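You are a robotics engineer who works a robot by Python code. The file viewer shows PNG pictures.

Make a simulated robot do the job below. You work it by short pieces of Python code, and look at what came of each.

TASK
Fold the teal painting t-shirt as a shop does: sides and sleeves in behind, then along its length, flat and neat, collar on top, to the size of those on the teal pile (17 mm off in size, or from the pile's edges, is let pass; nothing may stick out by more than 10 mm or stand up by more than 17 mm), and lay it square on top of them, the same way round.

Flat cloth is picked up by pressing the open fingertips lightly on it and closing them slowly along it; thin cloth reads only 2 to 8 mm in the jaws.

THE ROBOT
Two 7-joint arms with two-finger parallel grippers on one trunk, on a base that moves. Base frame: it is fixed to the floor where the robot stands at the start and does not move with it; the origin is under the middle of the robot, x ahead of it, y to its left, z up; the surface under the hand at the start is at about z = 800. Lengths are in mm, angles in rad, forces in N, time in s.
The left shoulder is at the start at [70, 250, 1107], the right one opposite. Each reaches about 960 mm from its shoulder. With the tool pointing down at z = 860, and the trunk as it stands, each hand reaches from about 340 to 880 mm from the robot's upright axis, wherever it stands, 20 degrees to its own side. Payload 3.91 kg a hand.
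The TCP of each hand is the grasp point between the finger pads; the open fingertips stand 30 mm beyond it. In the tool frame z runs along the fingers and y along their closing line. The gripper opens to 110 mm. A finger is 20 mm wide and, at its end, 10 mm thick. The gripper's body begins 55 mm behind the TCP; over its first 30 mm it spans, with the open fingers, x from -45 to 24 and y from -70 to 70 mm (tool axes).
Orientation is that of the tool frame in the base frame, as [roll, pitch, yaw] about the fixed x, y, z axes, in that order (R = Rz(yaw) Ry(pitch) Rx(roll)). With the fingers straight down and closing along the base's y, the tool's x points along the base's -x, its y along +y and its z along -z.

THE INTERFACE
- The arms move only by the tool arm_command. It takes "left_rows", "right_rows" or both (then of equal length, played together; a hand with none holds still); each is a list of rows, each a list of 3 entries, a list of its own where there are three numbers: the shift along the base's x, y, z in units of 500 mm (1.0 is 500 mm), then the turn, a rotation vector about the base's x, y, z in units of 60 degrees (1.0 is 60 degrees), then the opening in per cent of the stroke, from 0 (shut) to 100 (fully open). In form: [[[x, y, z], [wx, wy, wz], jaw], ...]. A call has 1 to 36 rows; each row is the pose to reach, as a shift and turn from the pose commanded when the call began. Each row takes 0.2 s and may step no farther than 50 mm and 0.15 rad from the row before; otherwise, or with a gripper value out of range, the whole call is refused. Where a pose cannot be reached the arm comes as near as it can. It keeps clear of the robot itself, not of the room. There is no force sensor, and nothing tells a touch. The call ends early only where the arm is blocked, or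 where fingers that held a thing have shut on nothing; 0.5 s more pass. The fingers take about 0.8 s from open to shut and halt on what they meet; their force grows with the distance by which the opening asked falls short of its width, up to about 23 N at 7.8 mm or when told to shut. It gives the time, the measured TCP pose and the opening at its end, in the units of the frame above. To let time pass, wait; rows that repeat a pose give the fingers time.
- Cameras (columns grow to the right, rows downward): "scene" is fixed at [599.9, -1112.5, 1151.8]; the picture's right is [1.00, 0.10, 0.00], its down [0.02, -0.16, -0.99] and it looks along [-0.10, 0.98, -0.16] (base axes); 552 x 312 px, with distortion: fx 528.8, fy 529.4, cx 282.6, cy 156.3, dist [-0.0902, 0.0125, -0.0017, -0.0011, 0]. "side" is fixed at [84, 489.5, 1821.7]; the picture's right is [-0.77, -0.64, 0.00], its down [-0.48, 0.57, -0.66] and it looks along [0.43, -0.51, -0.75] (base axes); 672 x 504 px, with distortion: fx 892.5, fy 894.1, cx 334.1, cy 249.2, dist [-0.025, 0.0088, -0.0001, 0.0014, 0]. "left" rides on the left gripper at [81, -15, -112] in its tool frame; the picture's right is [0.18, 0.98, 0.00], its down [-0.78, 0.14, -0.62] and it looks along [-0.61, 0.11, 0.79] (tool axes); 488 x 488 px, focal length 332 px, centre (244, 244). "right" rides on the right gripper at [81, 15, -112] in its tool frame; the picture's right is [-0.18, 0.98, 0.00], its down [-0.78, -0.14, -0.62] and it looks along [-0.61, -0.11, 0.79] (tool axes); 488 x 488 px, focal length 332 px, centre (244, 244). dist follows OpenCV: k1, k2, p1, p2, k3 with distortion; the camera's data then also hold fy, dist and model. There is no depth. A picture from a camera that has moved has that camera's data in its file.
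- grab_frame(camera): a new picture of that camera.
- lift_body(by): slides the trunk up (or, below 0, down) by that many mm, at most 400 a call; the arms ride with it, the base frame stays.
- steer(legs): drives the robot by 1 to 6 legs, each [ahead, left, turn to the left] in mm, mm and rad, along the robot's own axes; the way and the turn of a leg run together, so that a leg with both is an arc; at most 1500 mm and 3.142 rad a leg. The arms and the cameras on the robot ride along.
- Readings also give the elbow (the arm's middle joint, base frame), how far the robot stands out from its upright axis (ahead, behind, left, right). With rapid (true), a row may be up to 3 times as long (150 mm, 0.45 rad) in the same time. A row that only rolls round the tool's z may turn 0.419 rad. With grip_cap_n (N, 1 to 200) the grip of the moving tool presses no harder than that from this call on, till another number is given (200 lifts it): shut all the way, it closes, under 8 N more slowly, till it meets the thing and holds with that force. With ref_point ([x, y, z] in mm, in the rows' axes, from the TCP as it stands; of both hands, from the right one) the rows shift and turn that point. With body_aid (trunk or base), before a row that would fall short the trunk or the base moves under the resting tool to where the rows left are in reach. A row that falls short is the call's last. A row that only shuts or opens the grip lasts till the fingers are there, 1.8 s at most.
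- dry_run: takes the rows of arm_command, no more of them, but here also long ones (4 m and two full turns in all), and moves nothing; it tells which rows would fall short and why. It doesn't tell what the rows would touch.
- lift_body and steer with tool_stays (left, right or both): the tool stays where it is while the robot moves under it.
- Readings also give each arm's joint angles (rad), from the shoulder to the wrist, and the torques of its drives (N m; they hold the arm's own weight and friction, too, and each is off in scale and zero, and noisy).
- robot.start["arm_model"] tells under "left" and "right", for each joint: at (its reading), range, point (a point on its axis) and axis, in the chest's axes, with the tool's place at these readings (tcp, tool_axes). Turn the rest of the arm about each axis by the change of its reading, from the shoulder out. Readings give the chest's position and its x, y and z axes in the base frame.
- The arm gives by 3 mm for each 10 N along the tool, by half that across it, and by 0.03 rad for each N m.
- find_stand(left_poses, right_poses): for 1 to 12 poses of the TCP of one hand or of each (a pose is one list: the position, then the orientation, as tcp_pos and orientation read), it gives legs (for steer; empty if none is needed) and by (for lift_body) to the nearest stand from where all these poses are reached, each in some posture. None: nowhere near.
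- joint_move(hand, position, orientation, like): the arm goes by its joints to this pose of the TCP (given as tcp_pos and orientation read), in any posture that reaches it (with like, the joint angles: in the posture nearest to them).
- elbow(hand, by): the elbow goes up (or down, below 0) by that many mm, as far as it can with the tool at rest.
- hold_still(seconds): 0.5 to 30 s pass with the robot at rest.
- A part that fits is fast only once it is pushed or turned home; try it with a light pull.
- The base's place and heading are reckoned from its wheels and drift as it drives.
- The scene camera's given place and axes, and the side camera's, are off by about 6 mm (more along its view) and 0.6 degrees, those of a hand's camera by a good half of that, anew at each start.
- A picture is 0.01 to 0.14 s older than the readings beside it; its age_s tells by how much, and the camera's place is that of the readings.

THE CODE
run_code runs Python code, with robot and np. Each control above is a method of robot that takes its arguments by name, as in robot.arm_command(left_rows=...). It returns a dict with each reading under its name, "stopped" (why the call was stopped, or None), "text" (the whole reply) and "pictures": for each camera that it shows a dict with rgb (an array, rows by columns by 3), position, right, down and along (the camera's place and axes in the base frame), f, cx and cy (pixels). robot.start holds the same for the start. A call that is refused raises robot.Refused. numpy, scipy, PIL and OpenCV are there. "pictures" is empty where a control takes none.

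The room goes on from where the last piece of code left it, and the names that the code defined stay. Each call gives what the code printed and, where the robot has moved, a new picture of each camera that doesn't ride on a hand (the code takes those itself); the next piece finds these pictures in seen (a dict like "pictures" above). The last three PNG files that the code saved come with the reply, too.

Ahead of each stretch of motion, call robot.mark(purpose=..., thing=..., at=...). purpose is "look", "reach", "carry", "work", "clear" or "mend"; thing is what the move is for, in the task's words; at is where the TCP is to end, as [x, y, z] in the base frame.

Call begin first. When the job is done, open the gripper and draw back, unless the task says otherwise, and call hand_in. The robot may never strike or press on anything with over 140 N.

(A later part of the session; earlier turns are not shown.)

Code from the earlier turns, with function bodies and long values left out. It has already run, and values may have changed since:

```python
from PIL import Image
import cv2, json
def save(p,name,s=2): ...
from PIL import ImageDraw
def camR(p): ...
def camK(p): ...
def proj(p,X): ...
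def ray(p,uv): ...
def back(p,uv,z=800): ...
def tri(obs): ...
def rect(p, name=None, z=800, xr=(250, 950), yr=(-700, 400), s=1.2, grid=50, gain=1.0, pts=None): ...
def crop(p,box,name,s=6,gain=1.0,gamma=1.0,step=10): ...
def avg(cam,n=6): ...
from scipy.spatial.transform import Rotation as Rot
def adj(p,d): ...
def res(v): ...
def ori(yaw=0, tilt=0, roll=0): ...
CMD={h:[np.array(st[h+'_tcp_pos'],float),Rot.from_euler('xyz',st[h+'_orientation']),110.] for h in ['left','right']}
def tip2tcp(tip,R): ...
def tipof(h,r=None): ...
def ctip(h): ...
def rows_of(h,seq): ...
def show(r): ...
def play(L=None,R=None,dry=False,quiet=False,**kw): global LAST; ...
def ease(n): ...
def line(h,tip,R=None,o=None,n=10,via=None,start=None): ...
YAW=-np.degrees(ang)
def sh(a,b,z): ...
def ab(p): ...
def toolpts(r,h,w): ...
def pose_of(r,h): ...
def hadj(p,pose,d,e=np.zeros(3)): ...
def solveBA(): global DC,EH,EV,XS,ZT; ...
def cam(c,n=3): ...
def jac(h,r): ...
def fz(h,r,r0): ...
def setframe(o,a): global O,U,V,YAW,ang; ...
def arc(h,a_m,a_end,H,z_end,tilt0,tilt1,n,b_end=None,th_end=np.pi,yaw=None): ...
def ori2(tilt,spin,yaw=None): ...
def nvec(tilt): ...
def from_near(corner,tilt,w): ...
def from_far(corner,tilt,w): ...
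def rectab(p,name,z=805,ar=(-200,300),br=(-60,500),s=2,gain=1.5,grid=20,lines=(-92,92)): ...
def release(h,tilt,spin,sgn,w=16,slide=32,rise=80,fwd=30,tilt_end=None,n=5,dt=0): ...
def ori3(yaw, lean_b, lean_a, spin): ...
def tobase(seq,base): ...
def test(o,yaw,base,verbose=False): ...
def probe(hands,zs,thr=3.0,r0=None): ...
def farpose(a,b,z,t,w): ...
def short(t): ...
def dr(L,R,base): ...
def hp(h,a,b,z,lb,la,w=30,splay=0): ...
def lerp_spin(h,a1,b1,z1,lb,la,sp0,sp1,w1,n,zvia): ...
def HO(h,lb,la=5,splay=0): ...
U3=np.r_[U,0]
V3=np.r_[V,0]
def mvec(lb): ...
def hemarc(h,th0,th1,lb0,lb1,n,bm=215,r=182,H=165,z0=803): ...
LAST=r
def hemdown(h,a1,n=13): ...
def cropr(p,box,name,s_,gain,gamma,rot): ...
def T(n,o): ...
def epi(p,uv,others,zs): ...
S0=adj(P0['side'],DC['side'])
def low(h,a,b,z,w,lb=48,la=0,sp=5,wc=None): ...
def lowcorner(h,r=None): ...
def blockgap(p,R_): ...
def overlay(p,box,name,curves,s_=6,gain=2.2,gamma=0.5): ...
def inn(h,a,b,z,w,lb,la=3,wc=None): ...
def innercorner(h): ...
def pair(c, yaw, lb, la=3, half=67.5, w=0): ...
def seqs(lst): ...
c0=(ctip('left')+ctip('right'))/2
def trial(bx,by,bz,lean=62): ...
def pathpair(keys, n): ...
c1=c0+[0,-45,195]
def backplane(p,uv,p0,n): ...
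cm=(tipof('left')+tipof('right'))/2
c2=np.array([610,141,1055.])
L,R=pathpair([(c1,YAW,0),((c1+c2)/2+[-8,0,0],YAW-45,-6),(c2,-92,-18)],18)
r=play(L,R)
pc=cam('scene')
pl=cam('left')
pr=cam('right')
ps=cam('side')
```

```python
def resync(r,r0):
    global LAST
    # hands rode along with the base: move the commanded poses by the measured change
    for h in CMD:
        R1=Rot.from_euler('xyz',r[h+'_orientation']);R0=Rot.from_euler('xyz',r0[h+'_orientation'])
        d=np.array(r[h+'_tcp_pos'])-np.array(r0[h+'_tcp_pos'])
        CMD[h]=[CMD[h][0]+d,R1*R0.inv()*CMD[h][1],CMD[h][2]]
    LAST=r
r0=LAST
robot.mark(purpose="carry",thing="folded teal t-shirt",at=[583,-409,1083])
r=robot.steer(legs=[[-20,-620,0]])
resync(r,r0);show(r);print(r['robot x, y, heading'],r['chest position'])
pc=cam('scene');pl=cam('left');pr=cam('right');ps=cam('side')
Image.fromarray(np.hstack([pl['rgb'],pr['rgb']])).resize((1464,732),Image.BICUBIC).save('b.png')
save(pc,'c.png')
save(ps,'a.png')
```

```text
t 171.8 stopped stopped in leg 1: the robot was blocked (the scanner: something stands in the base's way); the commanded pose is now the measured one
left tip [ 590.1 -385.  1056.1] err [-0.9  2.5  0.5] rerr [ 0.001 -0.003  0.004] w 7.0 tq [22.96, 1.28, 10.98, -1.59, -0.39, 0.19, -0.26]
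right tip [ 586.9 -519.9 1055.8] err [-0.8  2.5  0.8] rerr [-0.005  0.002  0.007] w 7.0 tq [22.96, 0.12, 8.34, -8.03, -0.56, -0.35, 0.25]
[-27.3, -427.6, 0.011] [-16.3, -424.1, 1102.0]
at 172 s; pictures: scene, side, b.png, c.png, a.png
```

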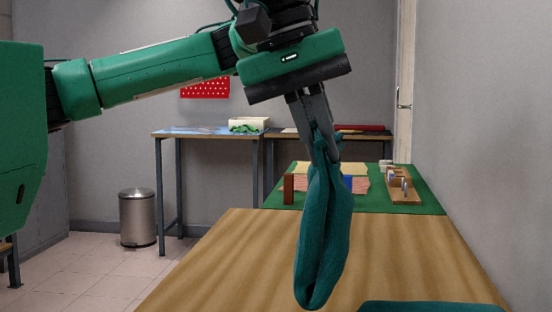

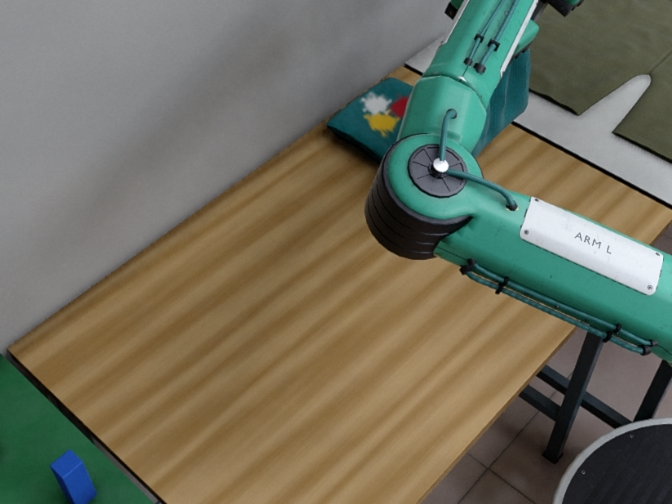

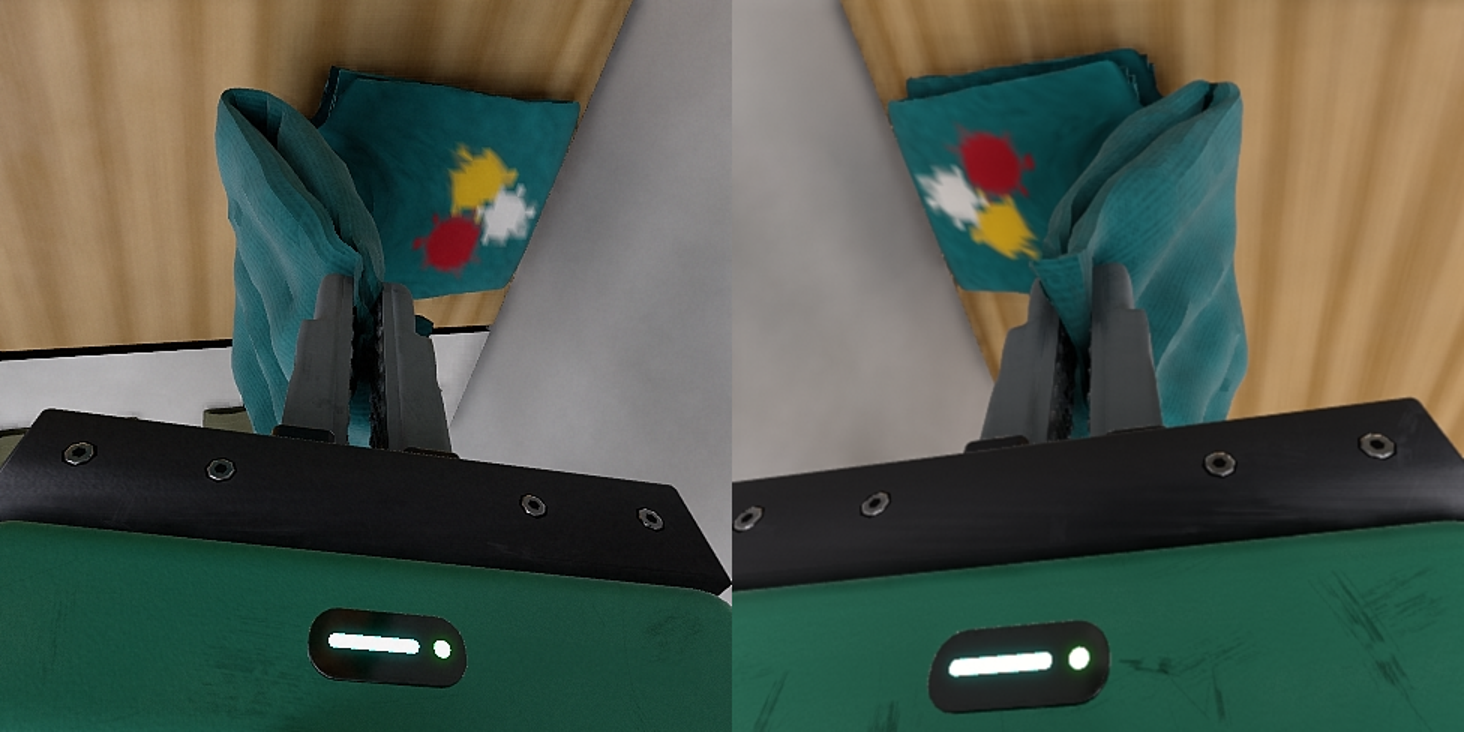

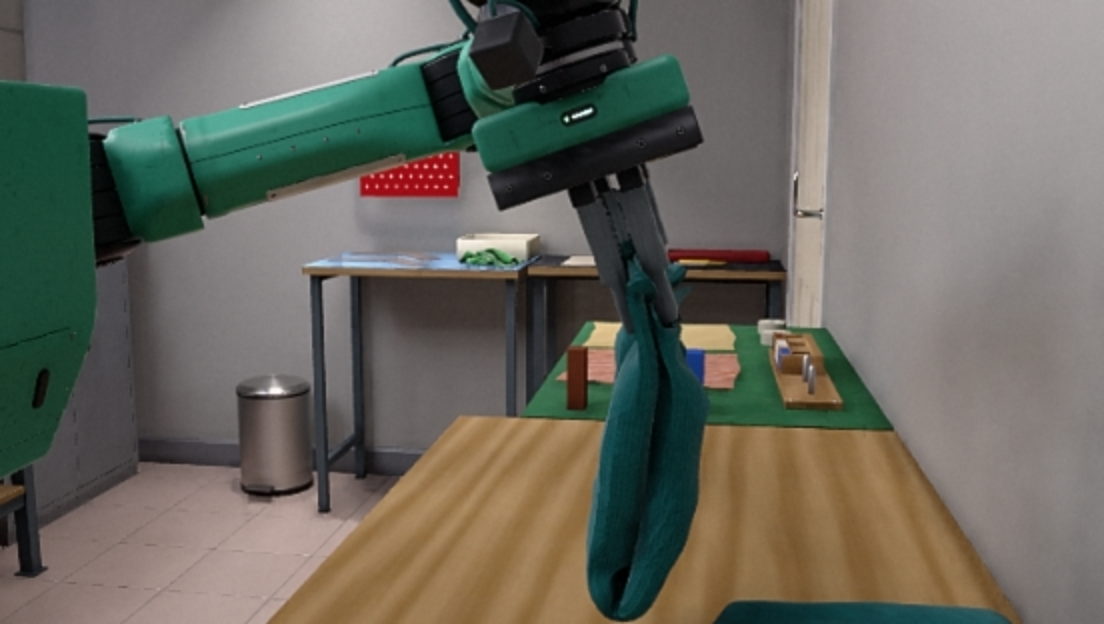

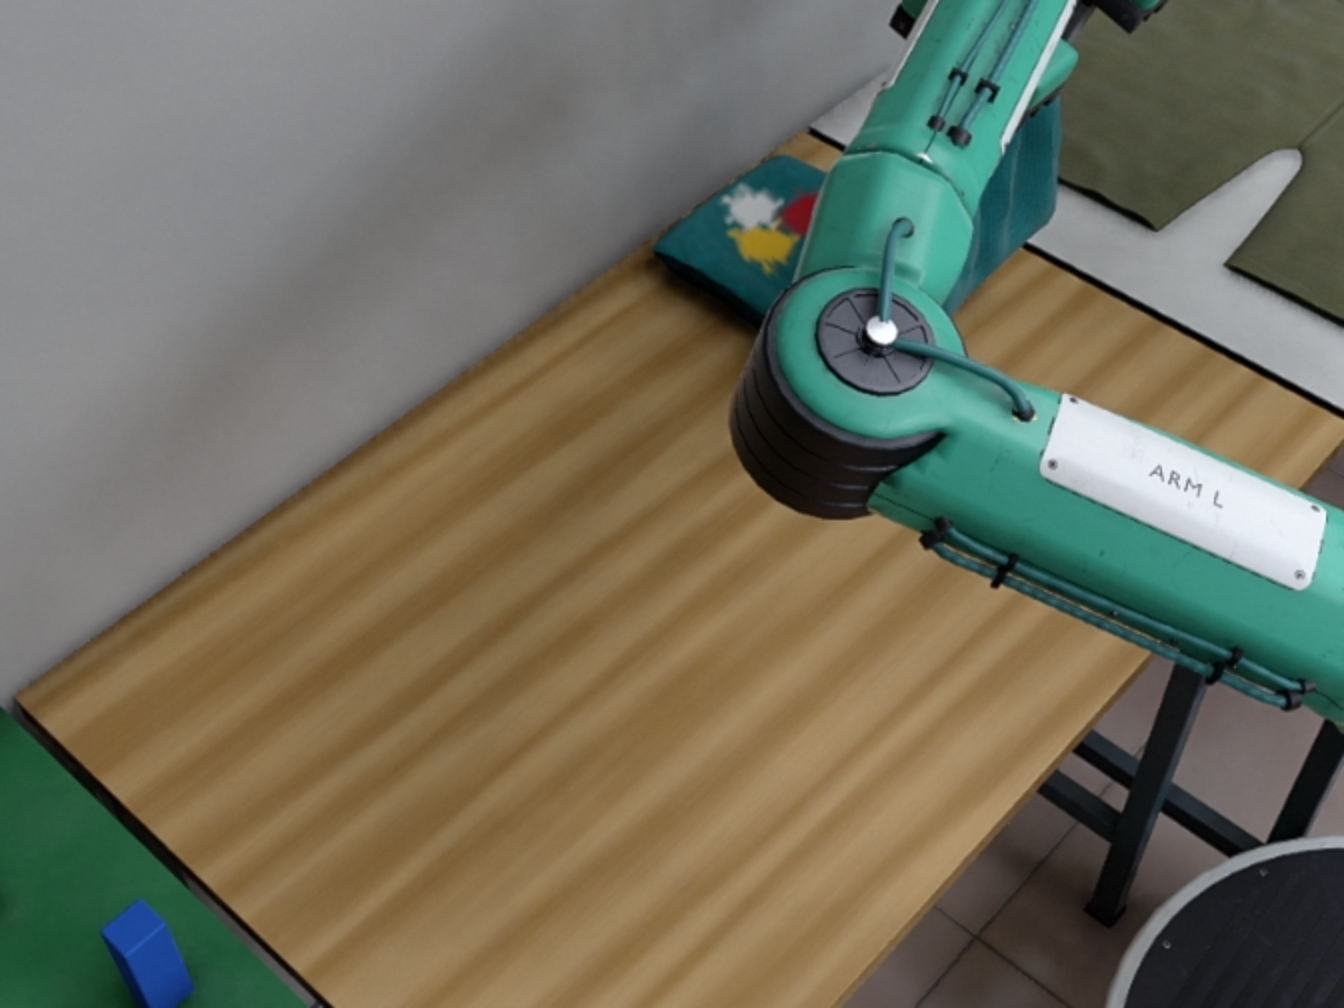

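```python
for h in CMD: CMD[h]=[np.array(r[h+'_tcp_pos'],float),Rot.from_euler('xyz',r[h+'_orientation']),0]
pl=cam('left',4);pr=cam('right',4);ps=cam('side',4)
def blobs(p,box):
    x0,y0,x1,y1=box;a=p['rgb'][y0:y1,x0:x1].astype(float);R_,G_,B_=a[...,0],a[...,1],a[...,2];out={}
    M={'yellow':(R_>1.0*G_)&(G_>2.2*B_)&(G_>80),'red':(R_>2.5*G_)&(R_>60),'white':(np.abs(R_-G_)<22)&(np.abs(G_-B_)<22)&(R_>115)}
    for k,m in M.items():
        n,lab,st,ce=cv2.connectedComponentsWithStats(m.astype(np.uint8));
        if n>1:
            i=1+np.argmax(st[1:,4]);out[k]=(ce[i]+[x0,y0],st[i,4])
    return out
bl=blobs(pl,(270,90,358,185));br=blobs(pr,(122,80,210,178));bs=blobs(S0,(355,88,430,142));print(bl,br,bs)
for k in ['yellow','red','white']:
    T(k,[(pl,bl[k][0]),(pr,br[k][0])]);print('  side',back(S0,bs[k][0],833).round(1),'L',back(pl,bl[k][0],833).round(1),'R',back(pr,br[k][0],833).round(1))
rect(pl,'a.png',z=830,xr=(590,900),yr=(-620,-340),s=3,grid=20,gain=1.7)
rect(pr,'b.png',z=830,xr=(590,900),yr=(-620,-340),s=3,grid=20,gain=1.7)
rect(S0,'c.png',z=830,xr=(590,900),yr=(-620,-340),s=3,grid=20,gain=1.3)
```

```text
{'yellow': (array([318.08333333, 120.23717949]), np.int32(936)), 'red': (array([300.57322654, 161.72883295]), np.int32(874)), 'white': (array([336.66666667, 143.64390897]), np.int32(747))} {'yellow': (array([180.50362319, 151.80797101]), np.int32(828)), 'red': (array([172.54232804, 108.88624339]), np.int32(1134)), 'white': (array([147.20613497, 130.62576687]), np.int32(815))} {'yellow': (array([382.07342657, 121.88111888]), np.int32(286)), 'red': (array([405.90632911, 107.22531646]), np.int32(395)), 'white': (array([375.71910112, 104.17696629]), np.int32(356))}
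yellow [ 236.2 -136.2] 826.5 [[-2.2, -0.6], [-2.1, 0.6]]
  side [ 767.  -447.3  833. ] L [ 764.8 -430.4  833. ] R [ 757.9 -436.2  833. ]
red [ 229.3 -192.3] 828.2 [[-2.6, -0.8], [-2.9, 0.8]]
  side [ 759.2 -504.   833. ] L [ 757.3 -486.5  833. ] R [ 748.7 -490.2  833. ]
white [ 276.8 -165.3] 825.5 [[-2.3, -0.7], [-2.4, 0.7]]
  side [ 804.1 -477.1  833. ] L [ 803.2 -460.6  833. ] R [ 795.  -466.9  833. ]
at 172 s; pictures: a.png, b.png, c.png
```

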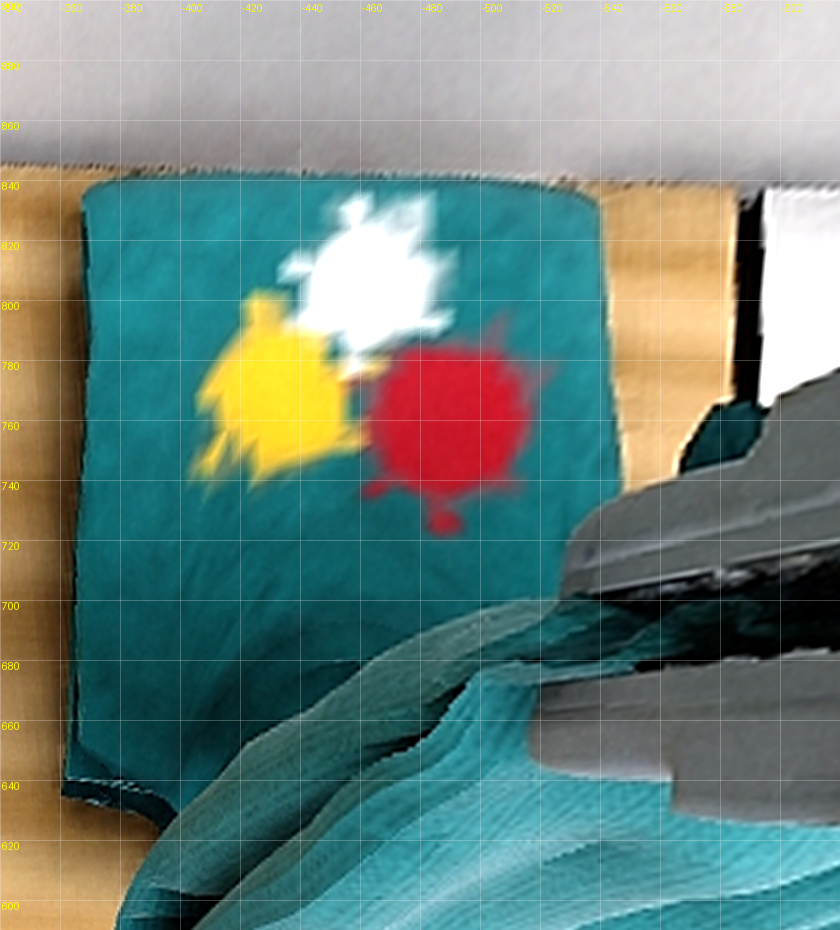

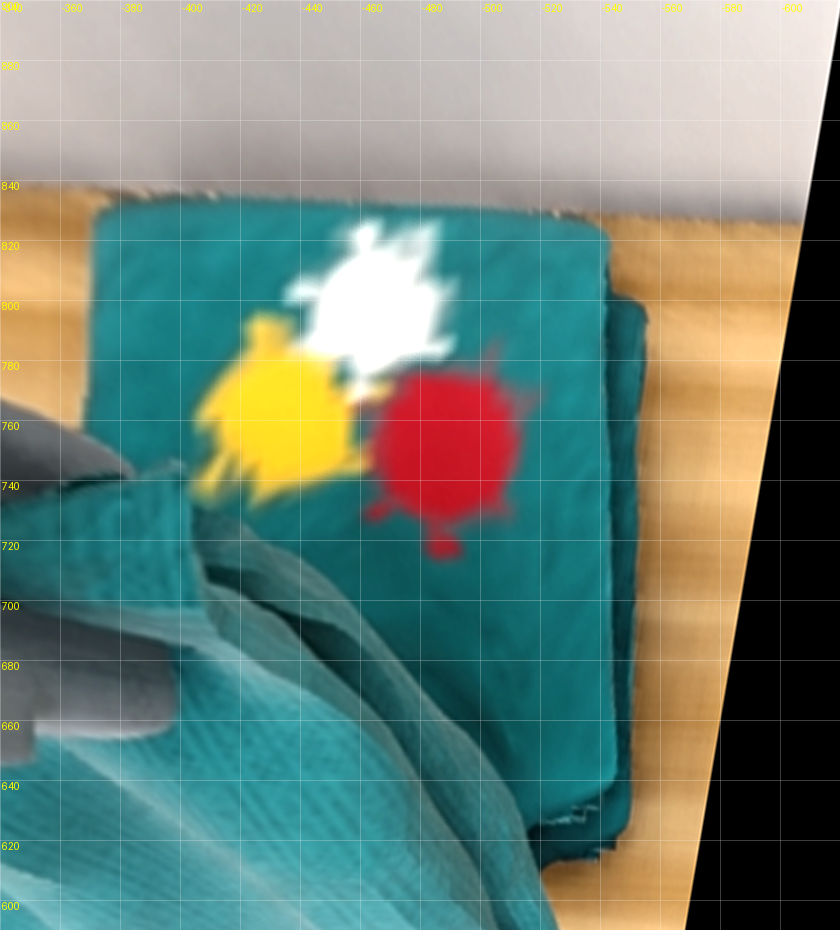

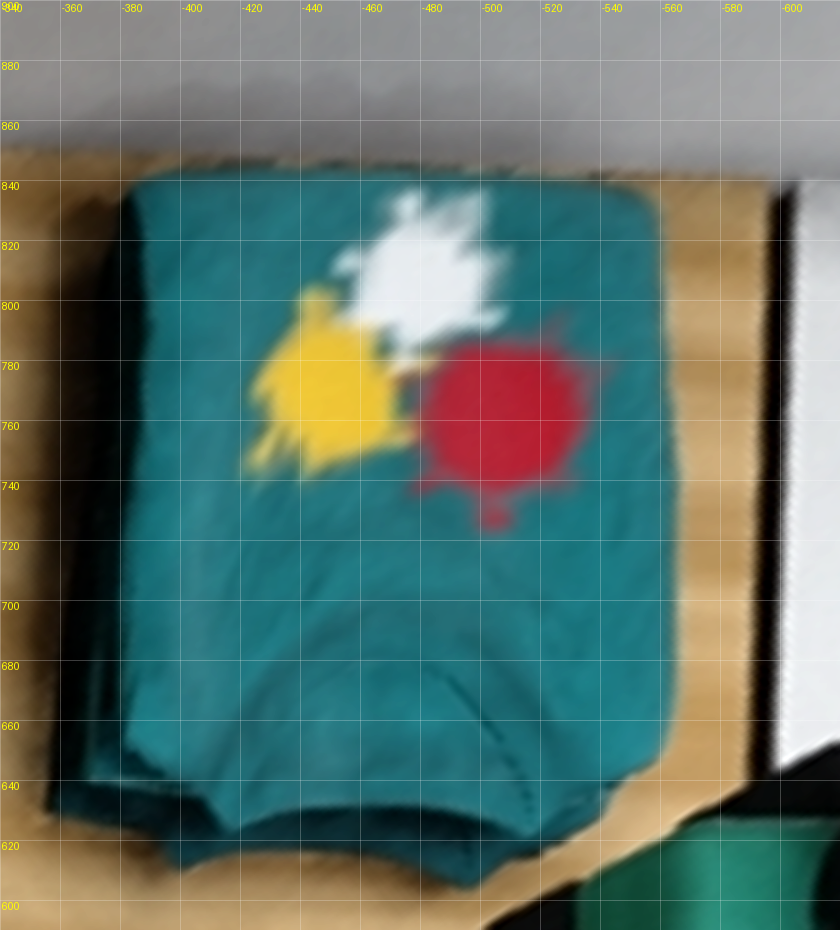

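```python
pc=cam('scene',4)
I=Image.fromarray(pc['rgb']).resize((552*3,312*3),Image.BICUBIC);d=ImageDraw.Draw(I)
def dot(X,c):
    u=proj(pc,np.array(X,float));d.ellipse([(u[0]+.5)*3-3,(u[1]+.5)*3-3,(u[0]+.5)*3+3,(u[1]+.5)*3+3],outline=c)
for h,c in [('left','yellow'),('right','red')]:
    R=Rot.from_euler('xyz',LAST[h+'_orientation']);t=tipof(h)
    for y in (-13.5,-3.5,3.5,13.5):
        dot(t+R.apply([10,y,0]),c)
    for y in (-58,58):
        dot(t+R.apply([24,y,-85]),c)
for X in [(838,-368,825),(645,-366,825),(862,-368,800),(862,0,800)]:dot(X,'white')
I.crop((600,180,1656,936)).save('a.png')
def lay_try(bz,lean):
    lay=[((700,-454,1045),-90.5,-35),((830,-454,1030),-90.5,-lean),((835,-454,995),-90.5,-lean),((790,-454,960),-90.5,-lean),((720,-454,900),-90.5,-lean),((670,-454,840),-90.5,-lean),((600,-454,845),-90.5,-lean)]
    L1,R1=seqs(lay)
    return dr(L1,R1,(0,0,0,bz))
for bz in (0,-60,-100,-140):
  for lean in (45,55,62):print(bz,lean,lay_try(bz,lean))
```

```text
0 45 every row is in reach
0 55 right: row 7 (row 7: joint 5, 7 at its end; short by 24.0 mm and 0.017 rad
0 62 right: row 6, 7 (row 6: joint 5, 7 at its end; short by 68.0 mm and 0.017 rad
-60 45 every row is in reach
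-60 55 every row is in reach
-60 62 right: row 6, 7 (row 6: joint 5, 7 at its end; short by 11.0 mm and 0.017 rad
-100 45 every row is in reach
-100 55 every row is in reach
-100 62 every row is in reach
-140 45 every row is in reach
-140 55 every row is in reach
-140 62 every row is in reach
at 172 s; pictures: scene, side, a.png
```

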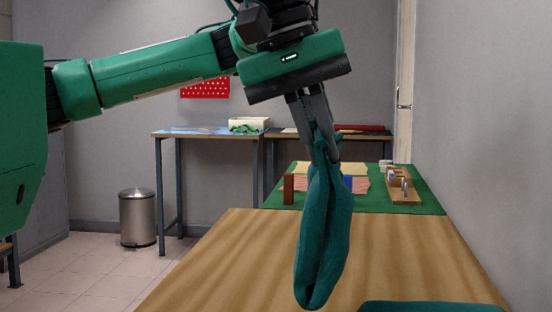

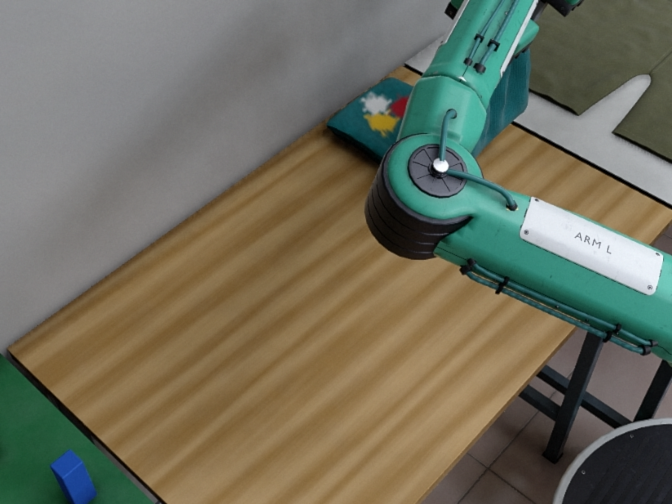

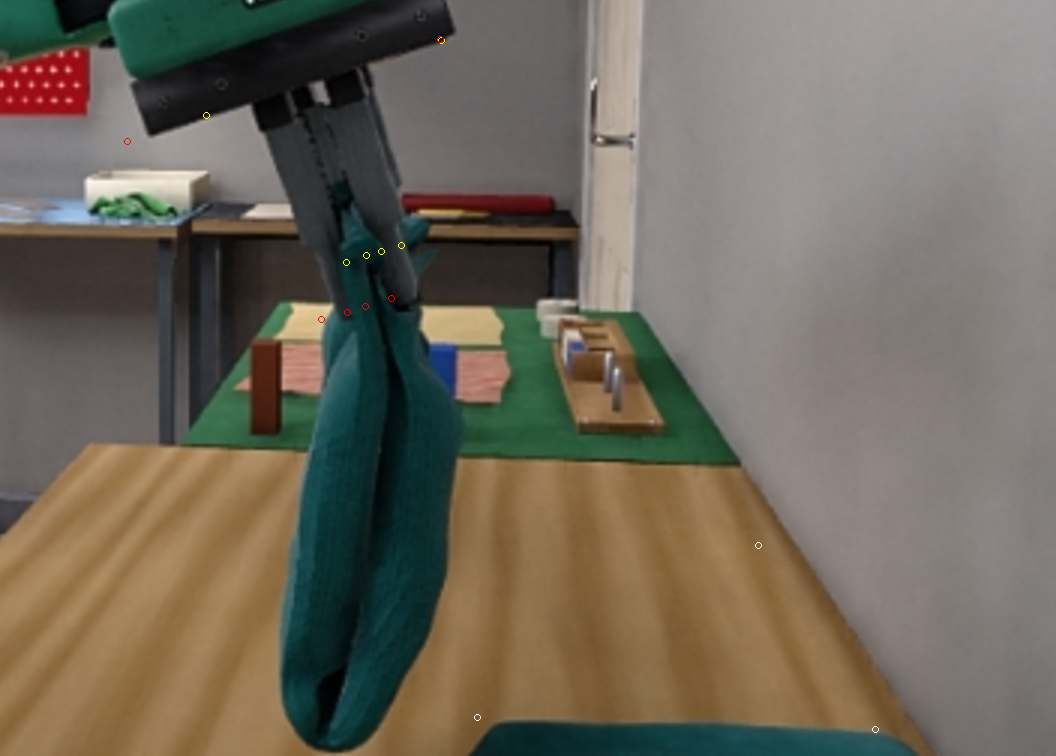

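```python
pc=cam('scene',6)
crop(pc,(285,95,365,205),'a.png',10,2.0,0.85)
crop(pl,(200,150,310,310),'b.png',6,2.2,0.85)
crop(pr,(180,140,290,300),'c.png',6,1.6,0.9)
print(LAST['t'],{h:tipof(h).round(1) for h in CMD})
```

```text
171.8 {'left': array([ 590.1, -385. , 1056.1]), 'right': array([ 586.9, -519.9, 1055.8])}
at 172 s; pictures: a.png, b.png, c.png
```

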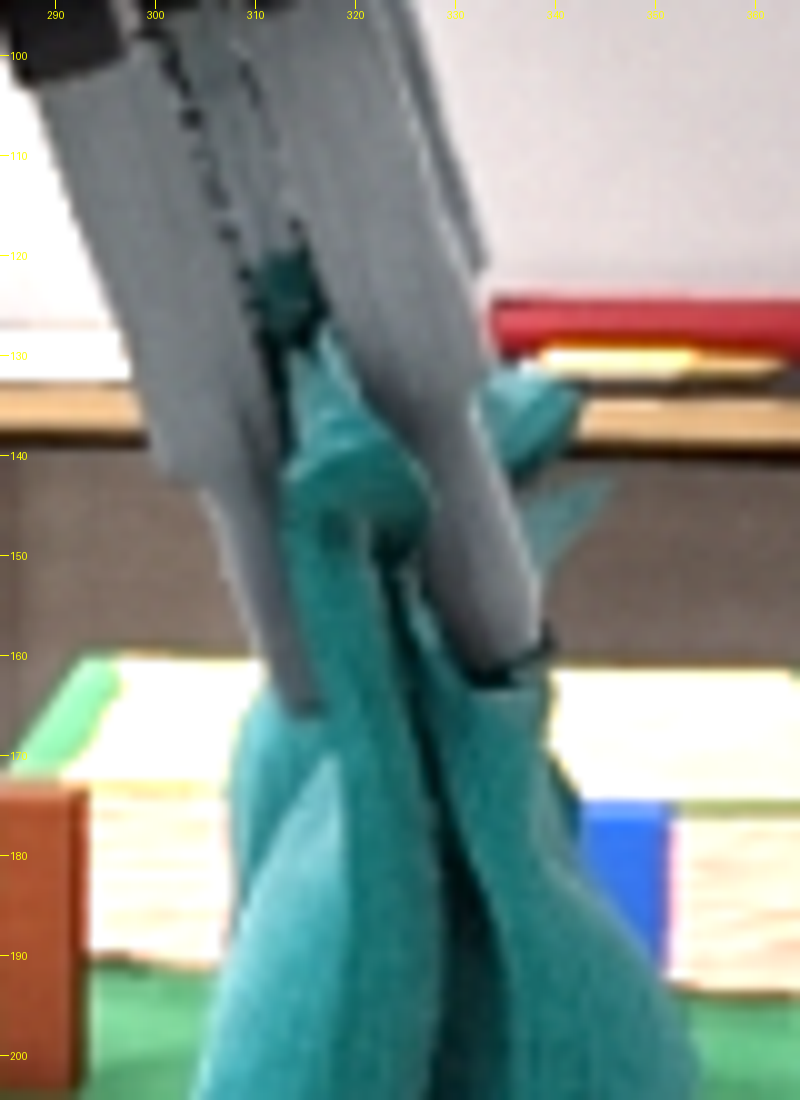

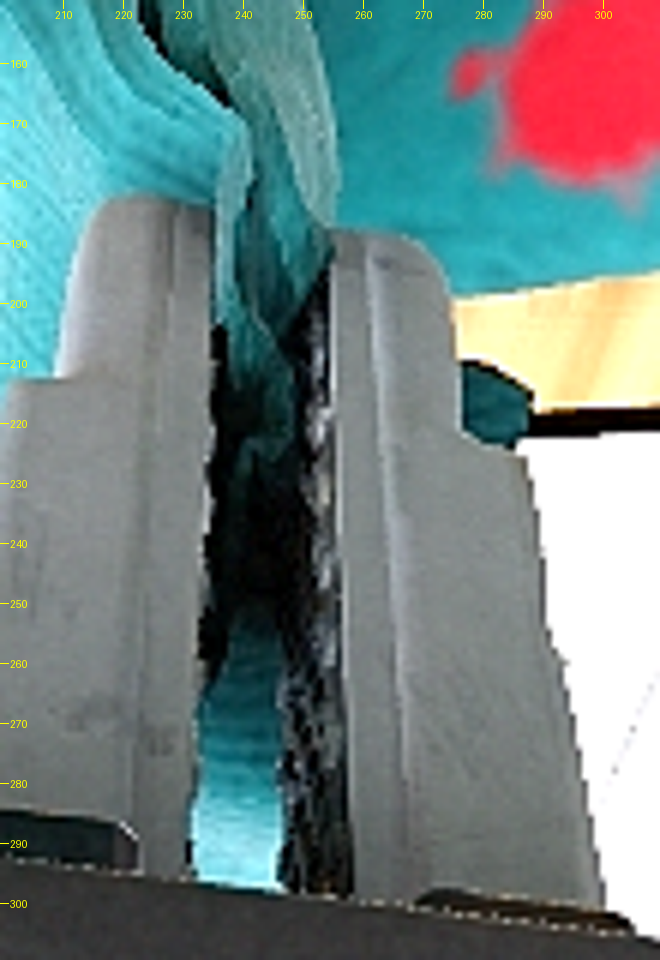

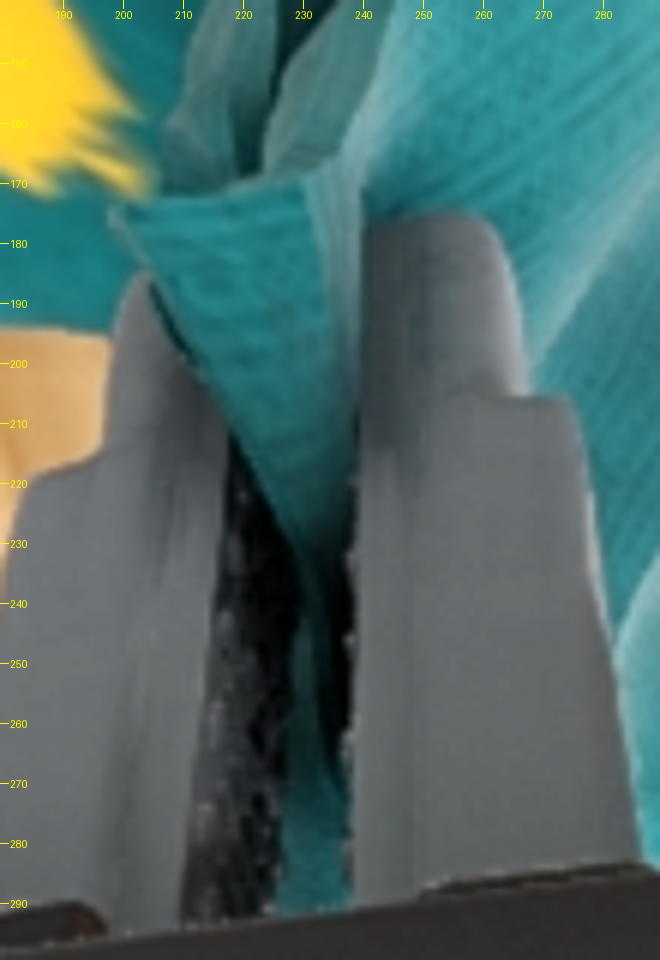

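```python
robot.mark(purpose="carry",thing="folded teal t-shirt",at=[795,-388,1050])
r=robot.lift_body(by=-90,tool_stays='both');LAST=r;show(r);print(r['chest position'],r['left_elbow'],r['right_elbow'])
for h in CMD: CMD[h]=[np.array(r[h+'_tcp_pos'],float),Rot.from_euler('xyz',r[h+'_orientation']),0]
c2=(ctip('left')+ctip('right'))/2
c3=np.array([818,-455,1032.])
L,R=pathpair([(c2,-91.3,-18),((c2+c3)/2+[0,0,4],-91,-36),(c3,-90.6,-52)],16)
rr=play(L,R,dry=True)
if 'every row is in reach' in rr['text']:
    r=play(L,R)
    print(r['left_joint angles'],r['right_joint angles'],r['left_elbow'],r['right_elbow'])
pc=cam('scene');pl=cam('left');pr=cam('right');ps=cam('side')
Image.fromarray(np.hstack([pl['rgb'],pr['rgb']])).resize((1464,732),Image.BICUBIC).save('b.png')
crop(pc,(330,90,552,312),'c.png',5,1.4)
crop(ps,(270,0,520,220),'a.png',5,1.2)
```

```text
t 173.7 stopped None
left tip [ 590.6 -385.  1056.3] err [0.5 0.  0.2] rerr [0. 0. 0.] w 7.0 tq [23.54, 0.72, 10.37, -3.13, -0.32, 0.03, -0.36]
right tip [ 587.2 -520.1 1056.6] err [ 0.3 -0.2  0.8] rerr [0.    0.001 0.004] w 7.0 tq [23.13, -0.46, 8.42, -9.32, -0.53, -0.34, 0.21]
[-16.9, -424.0, 1012.3] [392.9, -39.0, 1161.0] [303.9, -834.9, 1278.0]
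every row is in reach
t 178.1 stopped None
left tip [ 818.3 -387.4 1031.2] err [-0.4  0.1 -0.8] rerr [ 0.001 -0.001  0.001] w 7.0 tq [27.06, 1.87, 10.53, -1.0, -0.7, 0.36, -0.25]
right tip [ 816.6 -522.3 1030.7] err [-0.7  0.2 -1.3] rerr [ 0.006  0.001 -0.006] w 7.0 tq [28.34, 1.93, 8.24, -8.97, -0.94, -0.62, 0.11]
[1.843, 0.278, -1.59, 1.262, 1.051, -1.159, -0.504] [2.175, 0.339, -2.142, 1.365, -1.763, 0.838, 2.77] [421.0, -79.3, 1117.0] [374.0, -787.1, 1220.9]
at 179 s; pictures: scene, side, b.png, c.png, a.png
```

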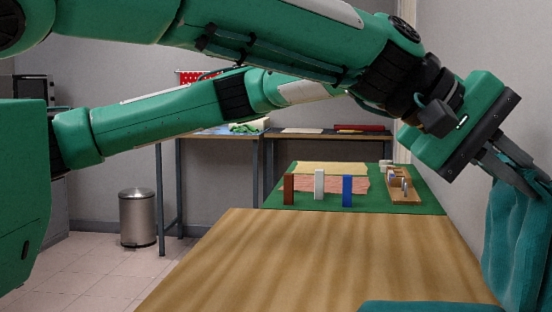

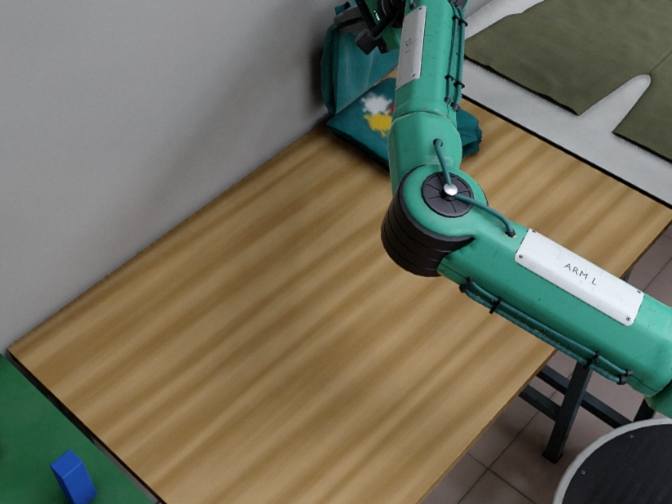

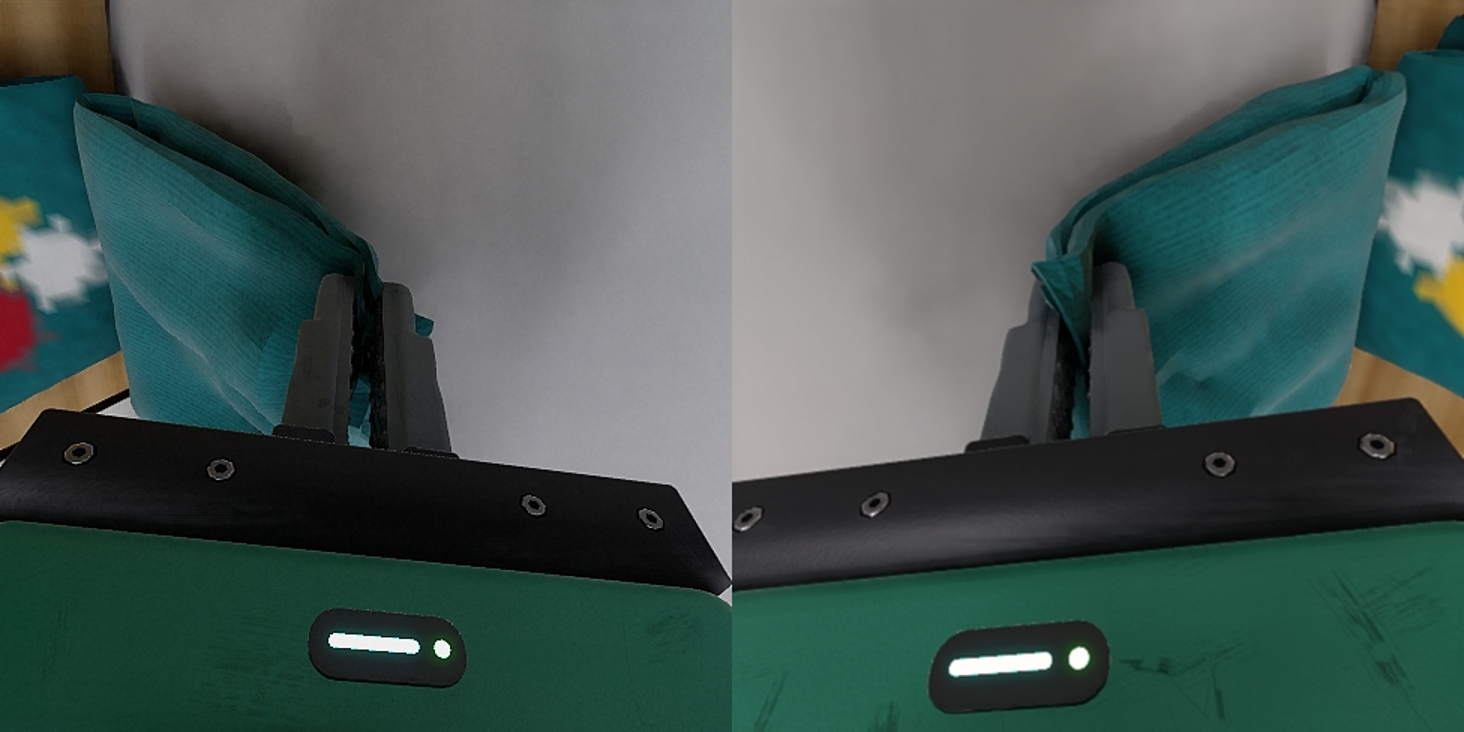

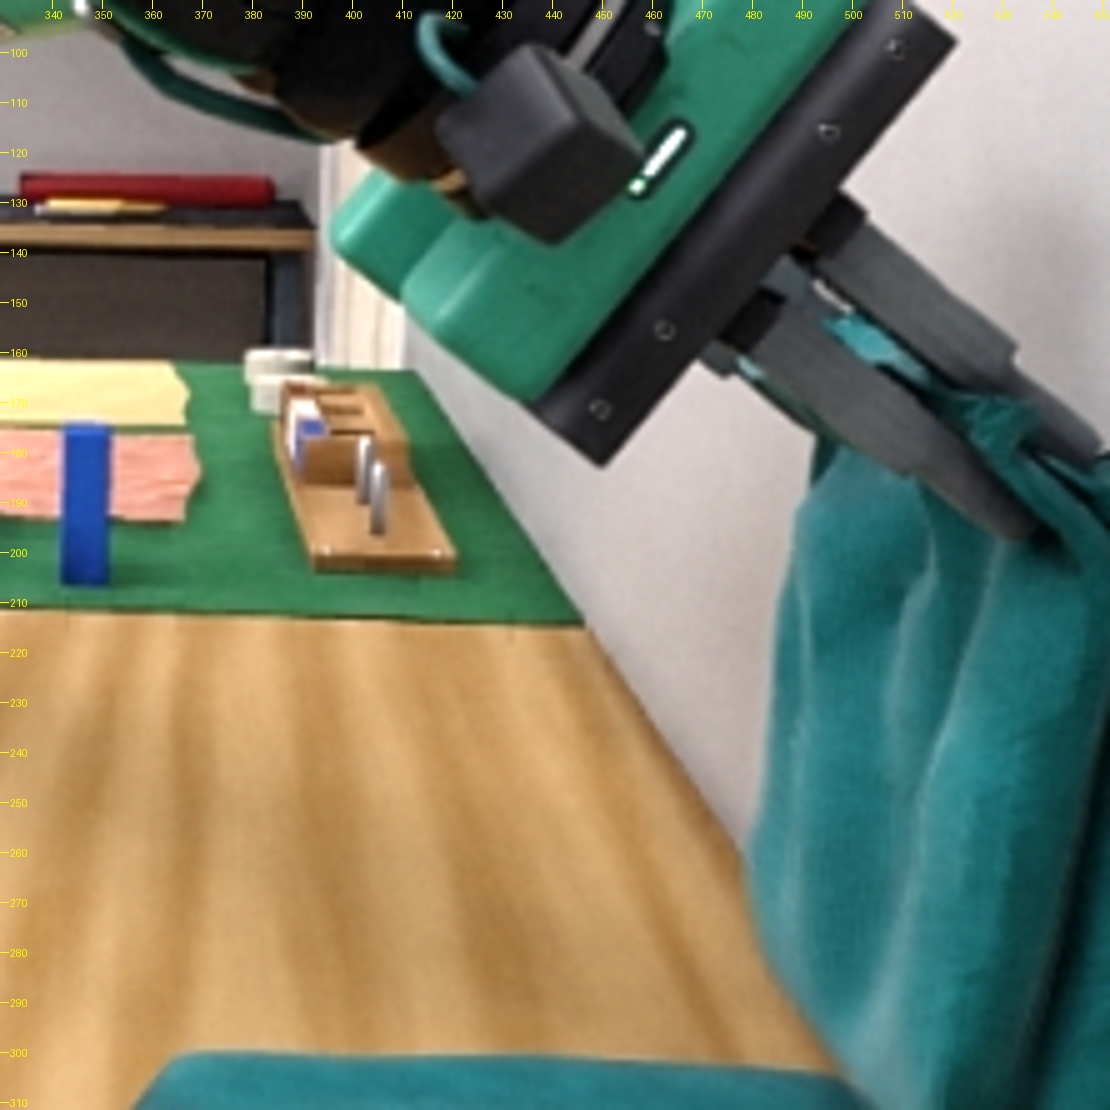

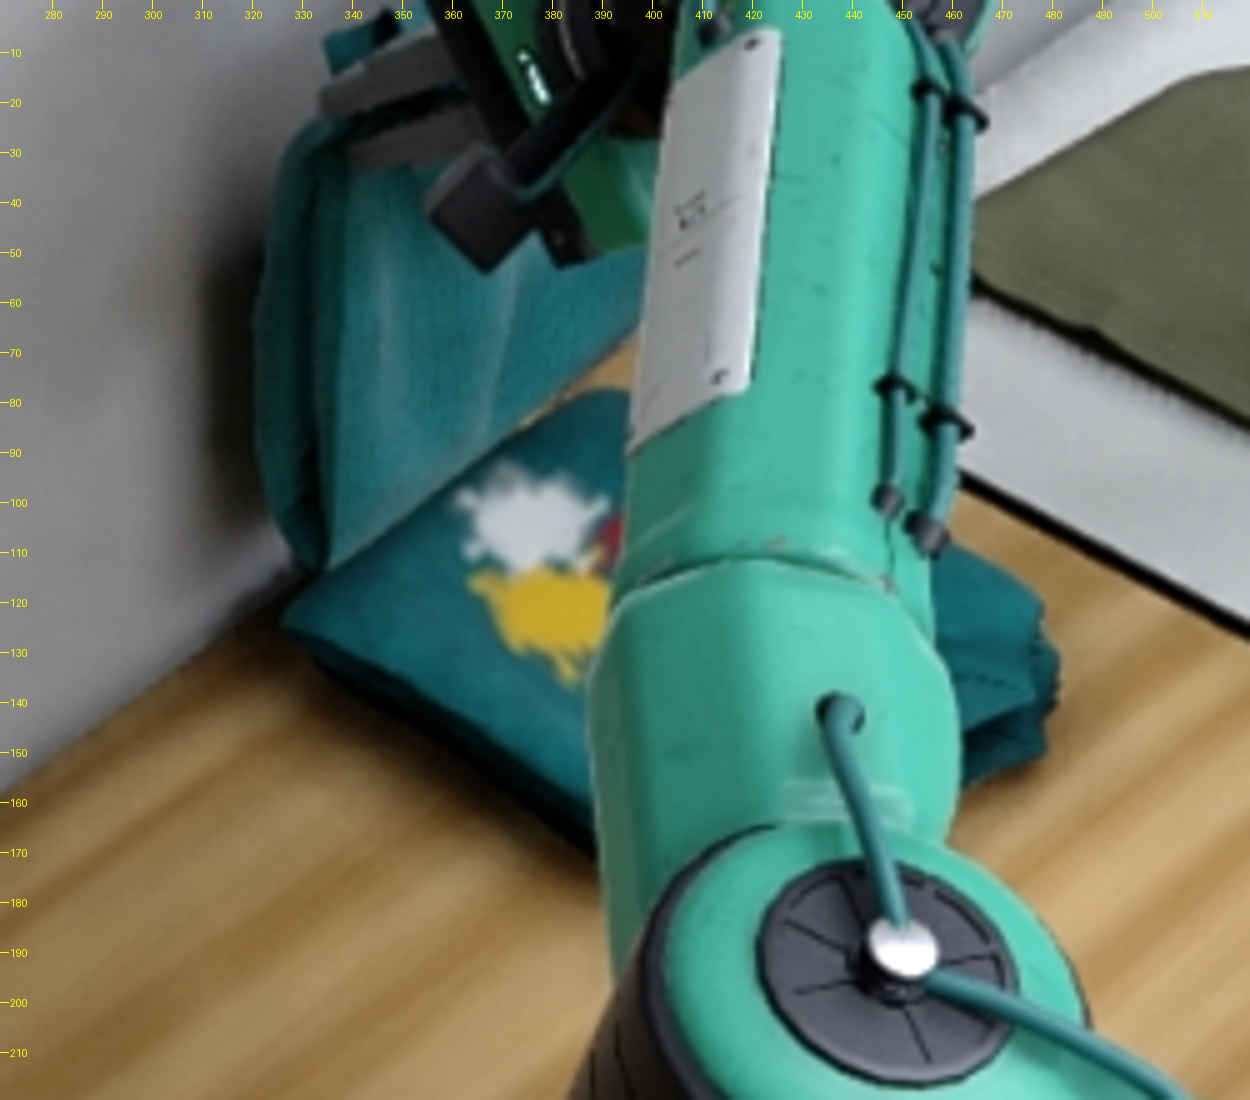

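```python
crop(pl,(0,20,130,130),'a.png',8,1.8,0.9)
crop(pr,(370,0,488,110),'b.png',8,1.8,0.9)
print(pl['position'],pr['position'])
for nm,p,uv,z in [('pkL hem side',pl,(50.5,67),866),('pkL bottom',pl,(56,62),862),('pkL print side',pl,(85,65),875),('pileL corner',pl,(51,51),825),('pileL edge',pl,(5,53),825),('tableL',pl,(73,30),800),('pkR hem side',pr,(449,58),866),('pkR bottom',pr,(443,48),862),('pkR print',pr,(420,44),875),('pileR corner',pr,(450,35),825),('pileR edge',pr,(485,35),825),('tableR',pr,(431,20),800),('pkL side cam',ps,(331,114),862),('pileL side cam',ps,(326.3,124.5),825)]:
    print(nm,back(p,uv,z).round(1))
bl=blobs(pl,(0,120,72,260));br=blobs(pr,(432,100,488,230));print(bl,br)
```

```text
[ 700.86151883 -293.23050461 1106.50450958] [ 698.54117895 -607.23729752 1099.7301434 ]
pkL hem side [ 816.7 -370.9  866. ]
pkL bottom [ 822.9 -369.5  862. ]
pkL print side [ 835.8 -368.6  875. ]
pileL corner [ 839.1 -373.3  825. ]
pileL edge [ 807.3 -372.9  825. ]
tableL [ 872.9 -365.8  800. ]
pkR hem side [ 806.7 -537.7  866. ]
pkR bottom [ 813.3 -542.   862. ]
pkR print [ 821.4 -547.5  875. ]
pileR corner [ 827.9 -540.1  825. ]
pileR edge [ 805.5 -540.   825. ]
tableR [ 856.1 -544.2  800. ]
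pkL side cam [ 824.2 -381.1  862. ]
pileL side cam [ 841.1 -388.6  825. ]
{'yellow': (array([  6.26631854, 150.00522193]), np.int32(383)), 'red': (array([  8.92434988, 218.53664303]), np.int32(846)), 'white': (array([ 35.89040404, 175.31414141]), np.int32(1980))} {'yellow': (array([478.35867769, 195.68264463]), np.int32(605)), 'white': (array([462.75330209, 149.08351086]), np.int32(2347))}
at 179 s; pictures: a.png, b.png
```

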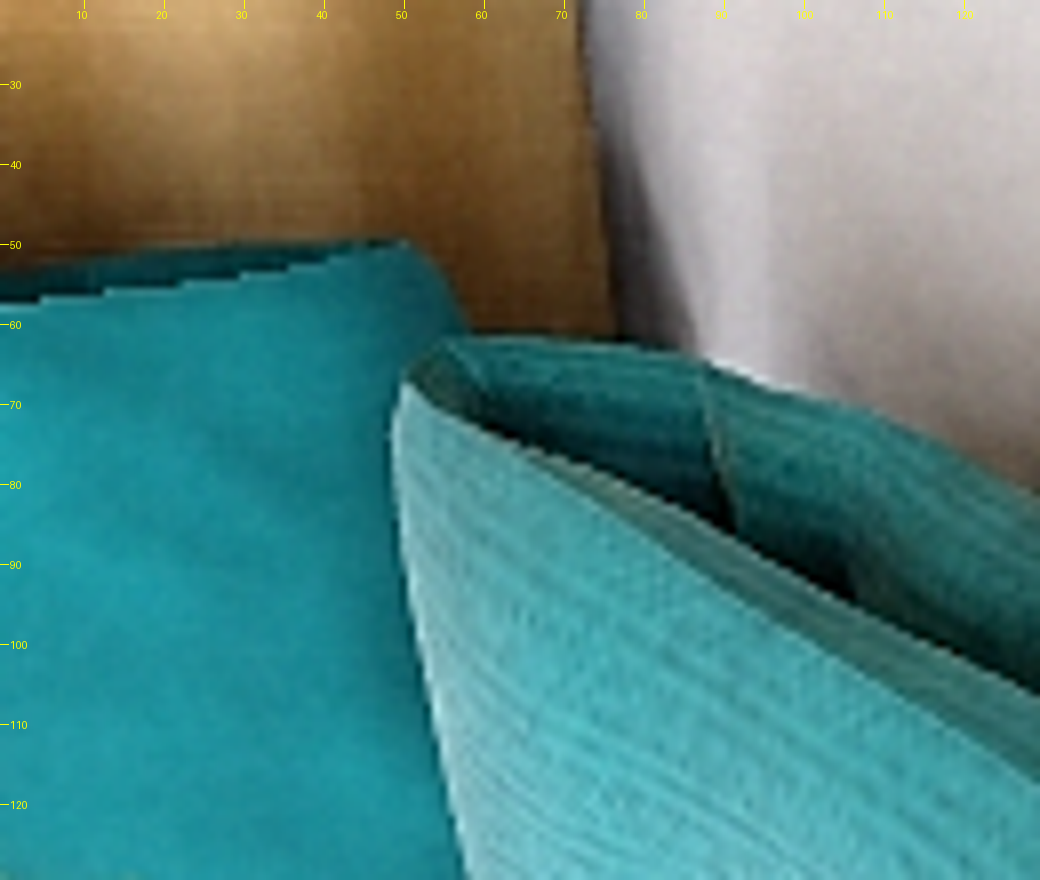

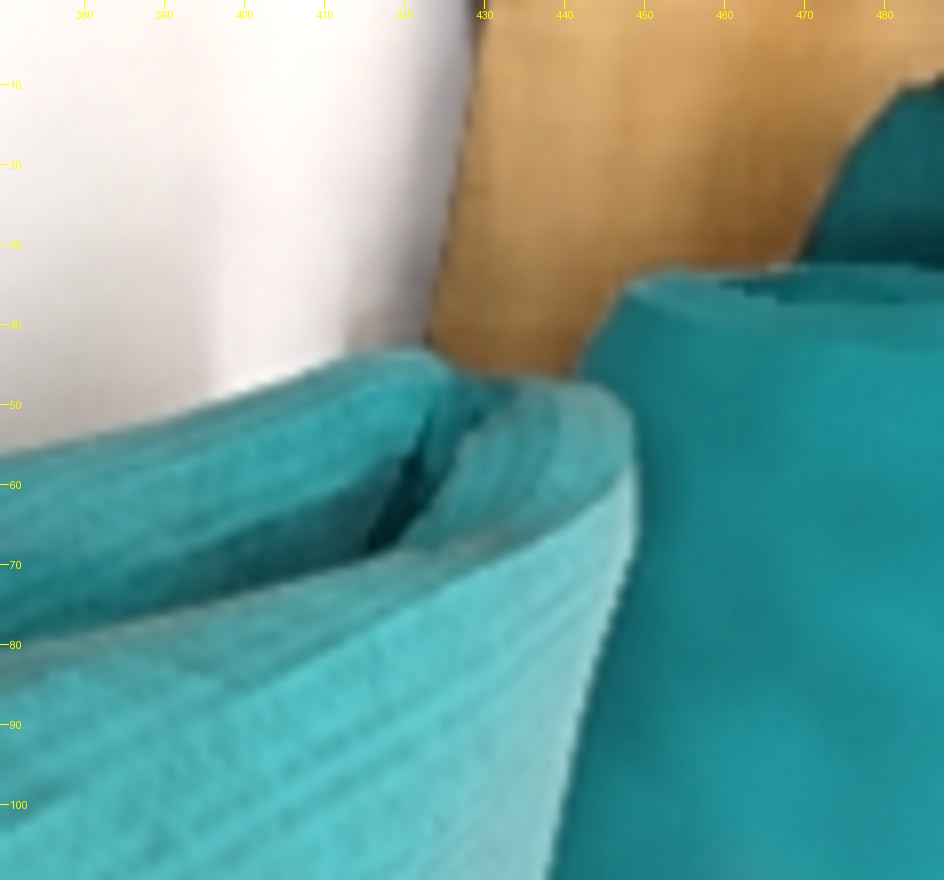

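```python
Y=-455.5;yw=-90.8
L1,R1=pathpair([(c3,-90.6,-52),((833,Y,1021),yw,-52),((837,Y,999),yw,-52)],5)
L2,R2=pathpair([((837,Y,999),yw,-52),((795,Y,983),yw,-53),((748,Y,949),yw,-55),((712,Y,905),yw,-57)],13)
L,R=L1+L2,R1+R2
rr=play(L,R,dry=True)
robot.mark(purpose="carry",thing="folded teal t-shirt onto the teal pile",at=[650,-388,856])
if 'every row is in reach' in rr['text']:
    r=play(L,R)
    print(r['left_joint angles'],r['right_joint angles'],r['left_elbow'],r['right_elbow'])
pc=cam('scene');pl=cam('left');pr=cam('right');ps=cam('side')
Image.fromarray(np.hstack([pl['rgb'],pr['rgb']])).resize((1464,732),Image.BICUBIC).save('b.png')
crop(pc,(300,160,552,312),'c.png',5,1.4)
crop(ps,(290,20,520,220),'a.png',5,1.2)
```

```text
every row is in reach
t 184.0 stopped None
left tip [ 712.5 -389.2  904.7] err [-0.5 -1.2 -0.3] rerr [0.004 0.002 0.004] w 7.0 tq [24.85, 1.34, 10.6, -0.7, -0.92, 0.14, -0.22]
right tip [ 711.  -523.7  904.5] err [-0.1 -0.7 -0.5] rerr [-0.001 -0.    -0.006] w 7.0 tq [26.69, 1.19, 10.92, -1.03, -1.08, -0.39, 0.15]
[1.719, 0.421, -1.712, 1.77, 0.688, -1.246, -0.056] [1.62, 0.6, -1.592, 1.864, -2.503, 1.285, 2.988] [414.1, -24.1, 1064.0] [394.9, -878.7, 1028.0]
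at 184 s; pictures: scene, side, b.png, c.png, a.png
```

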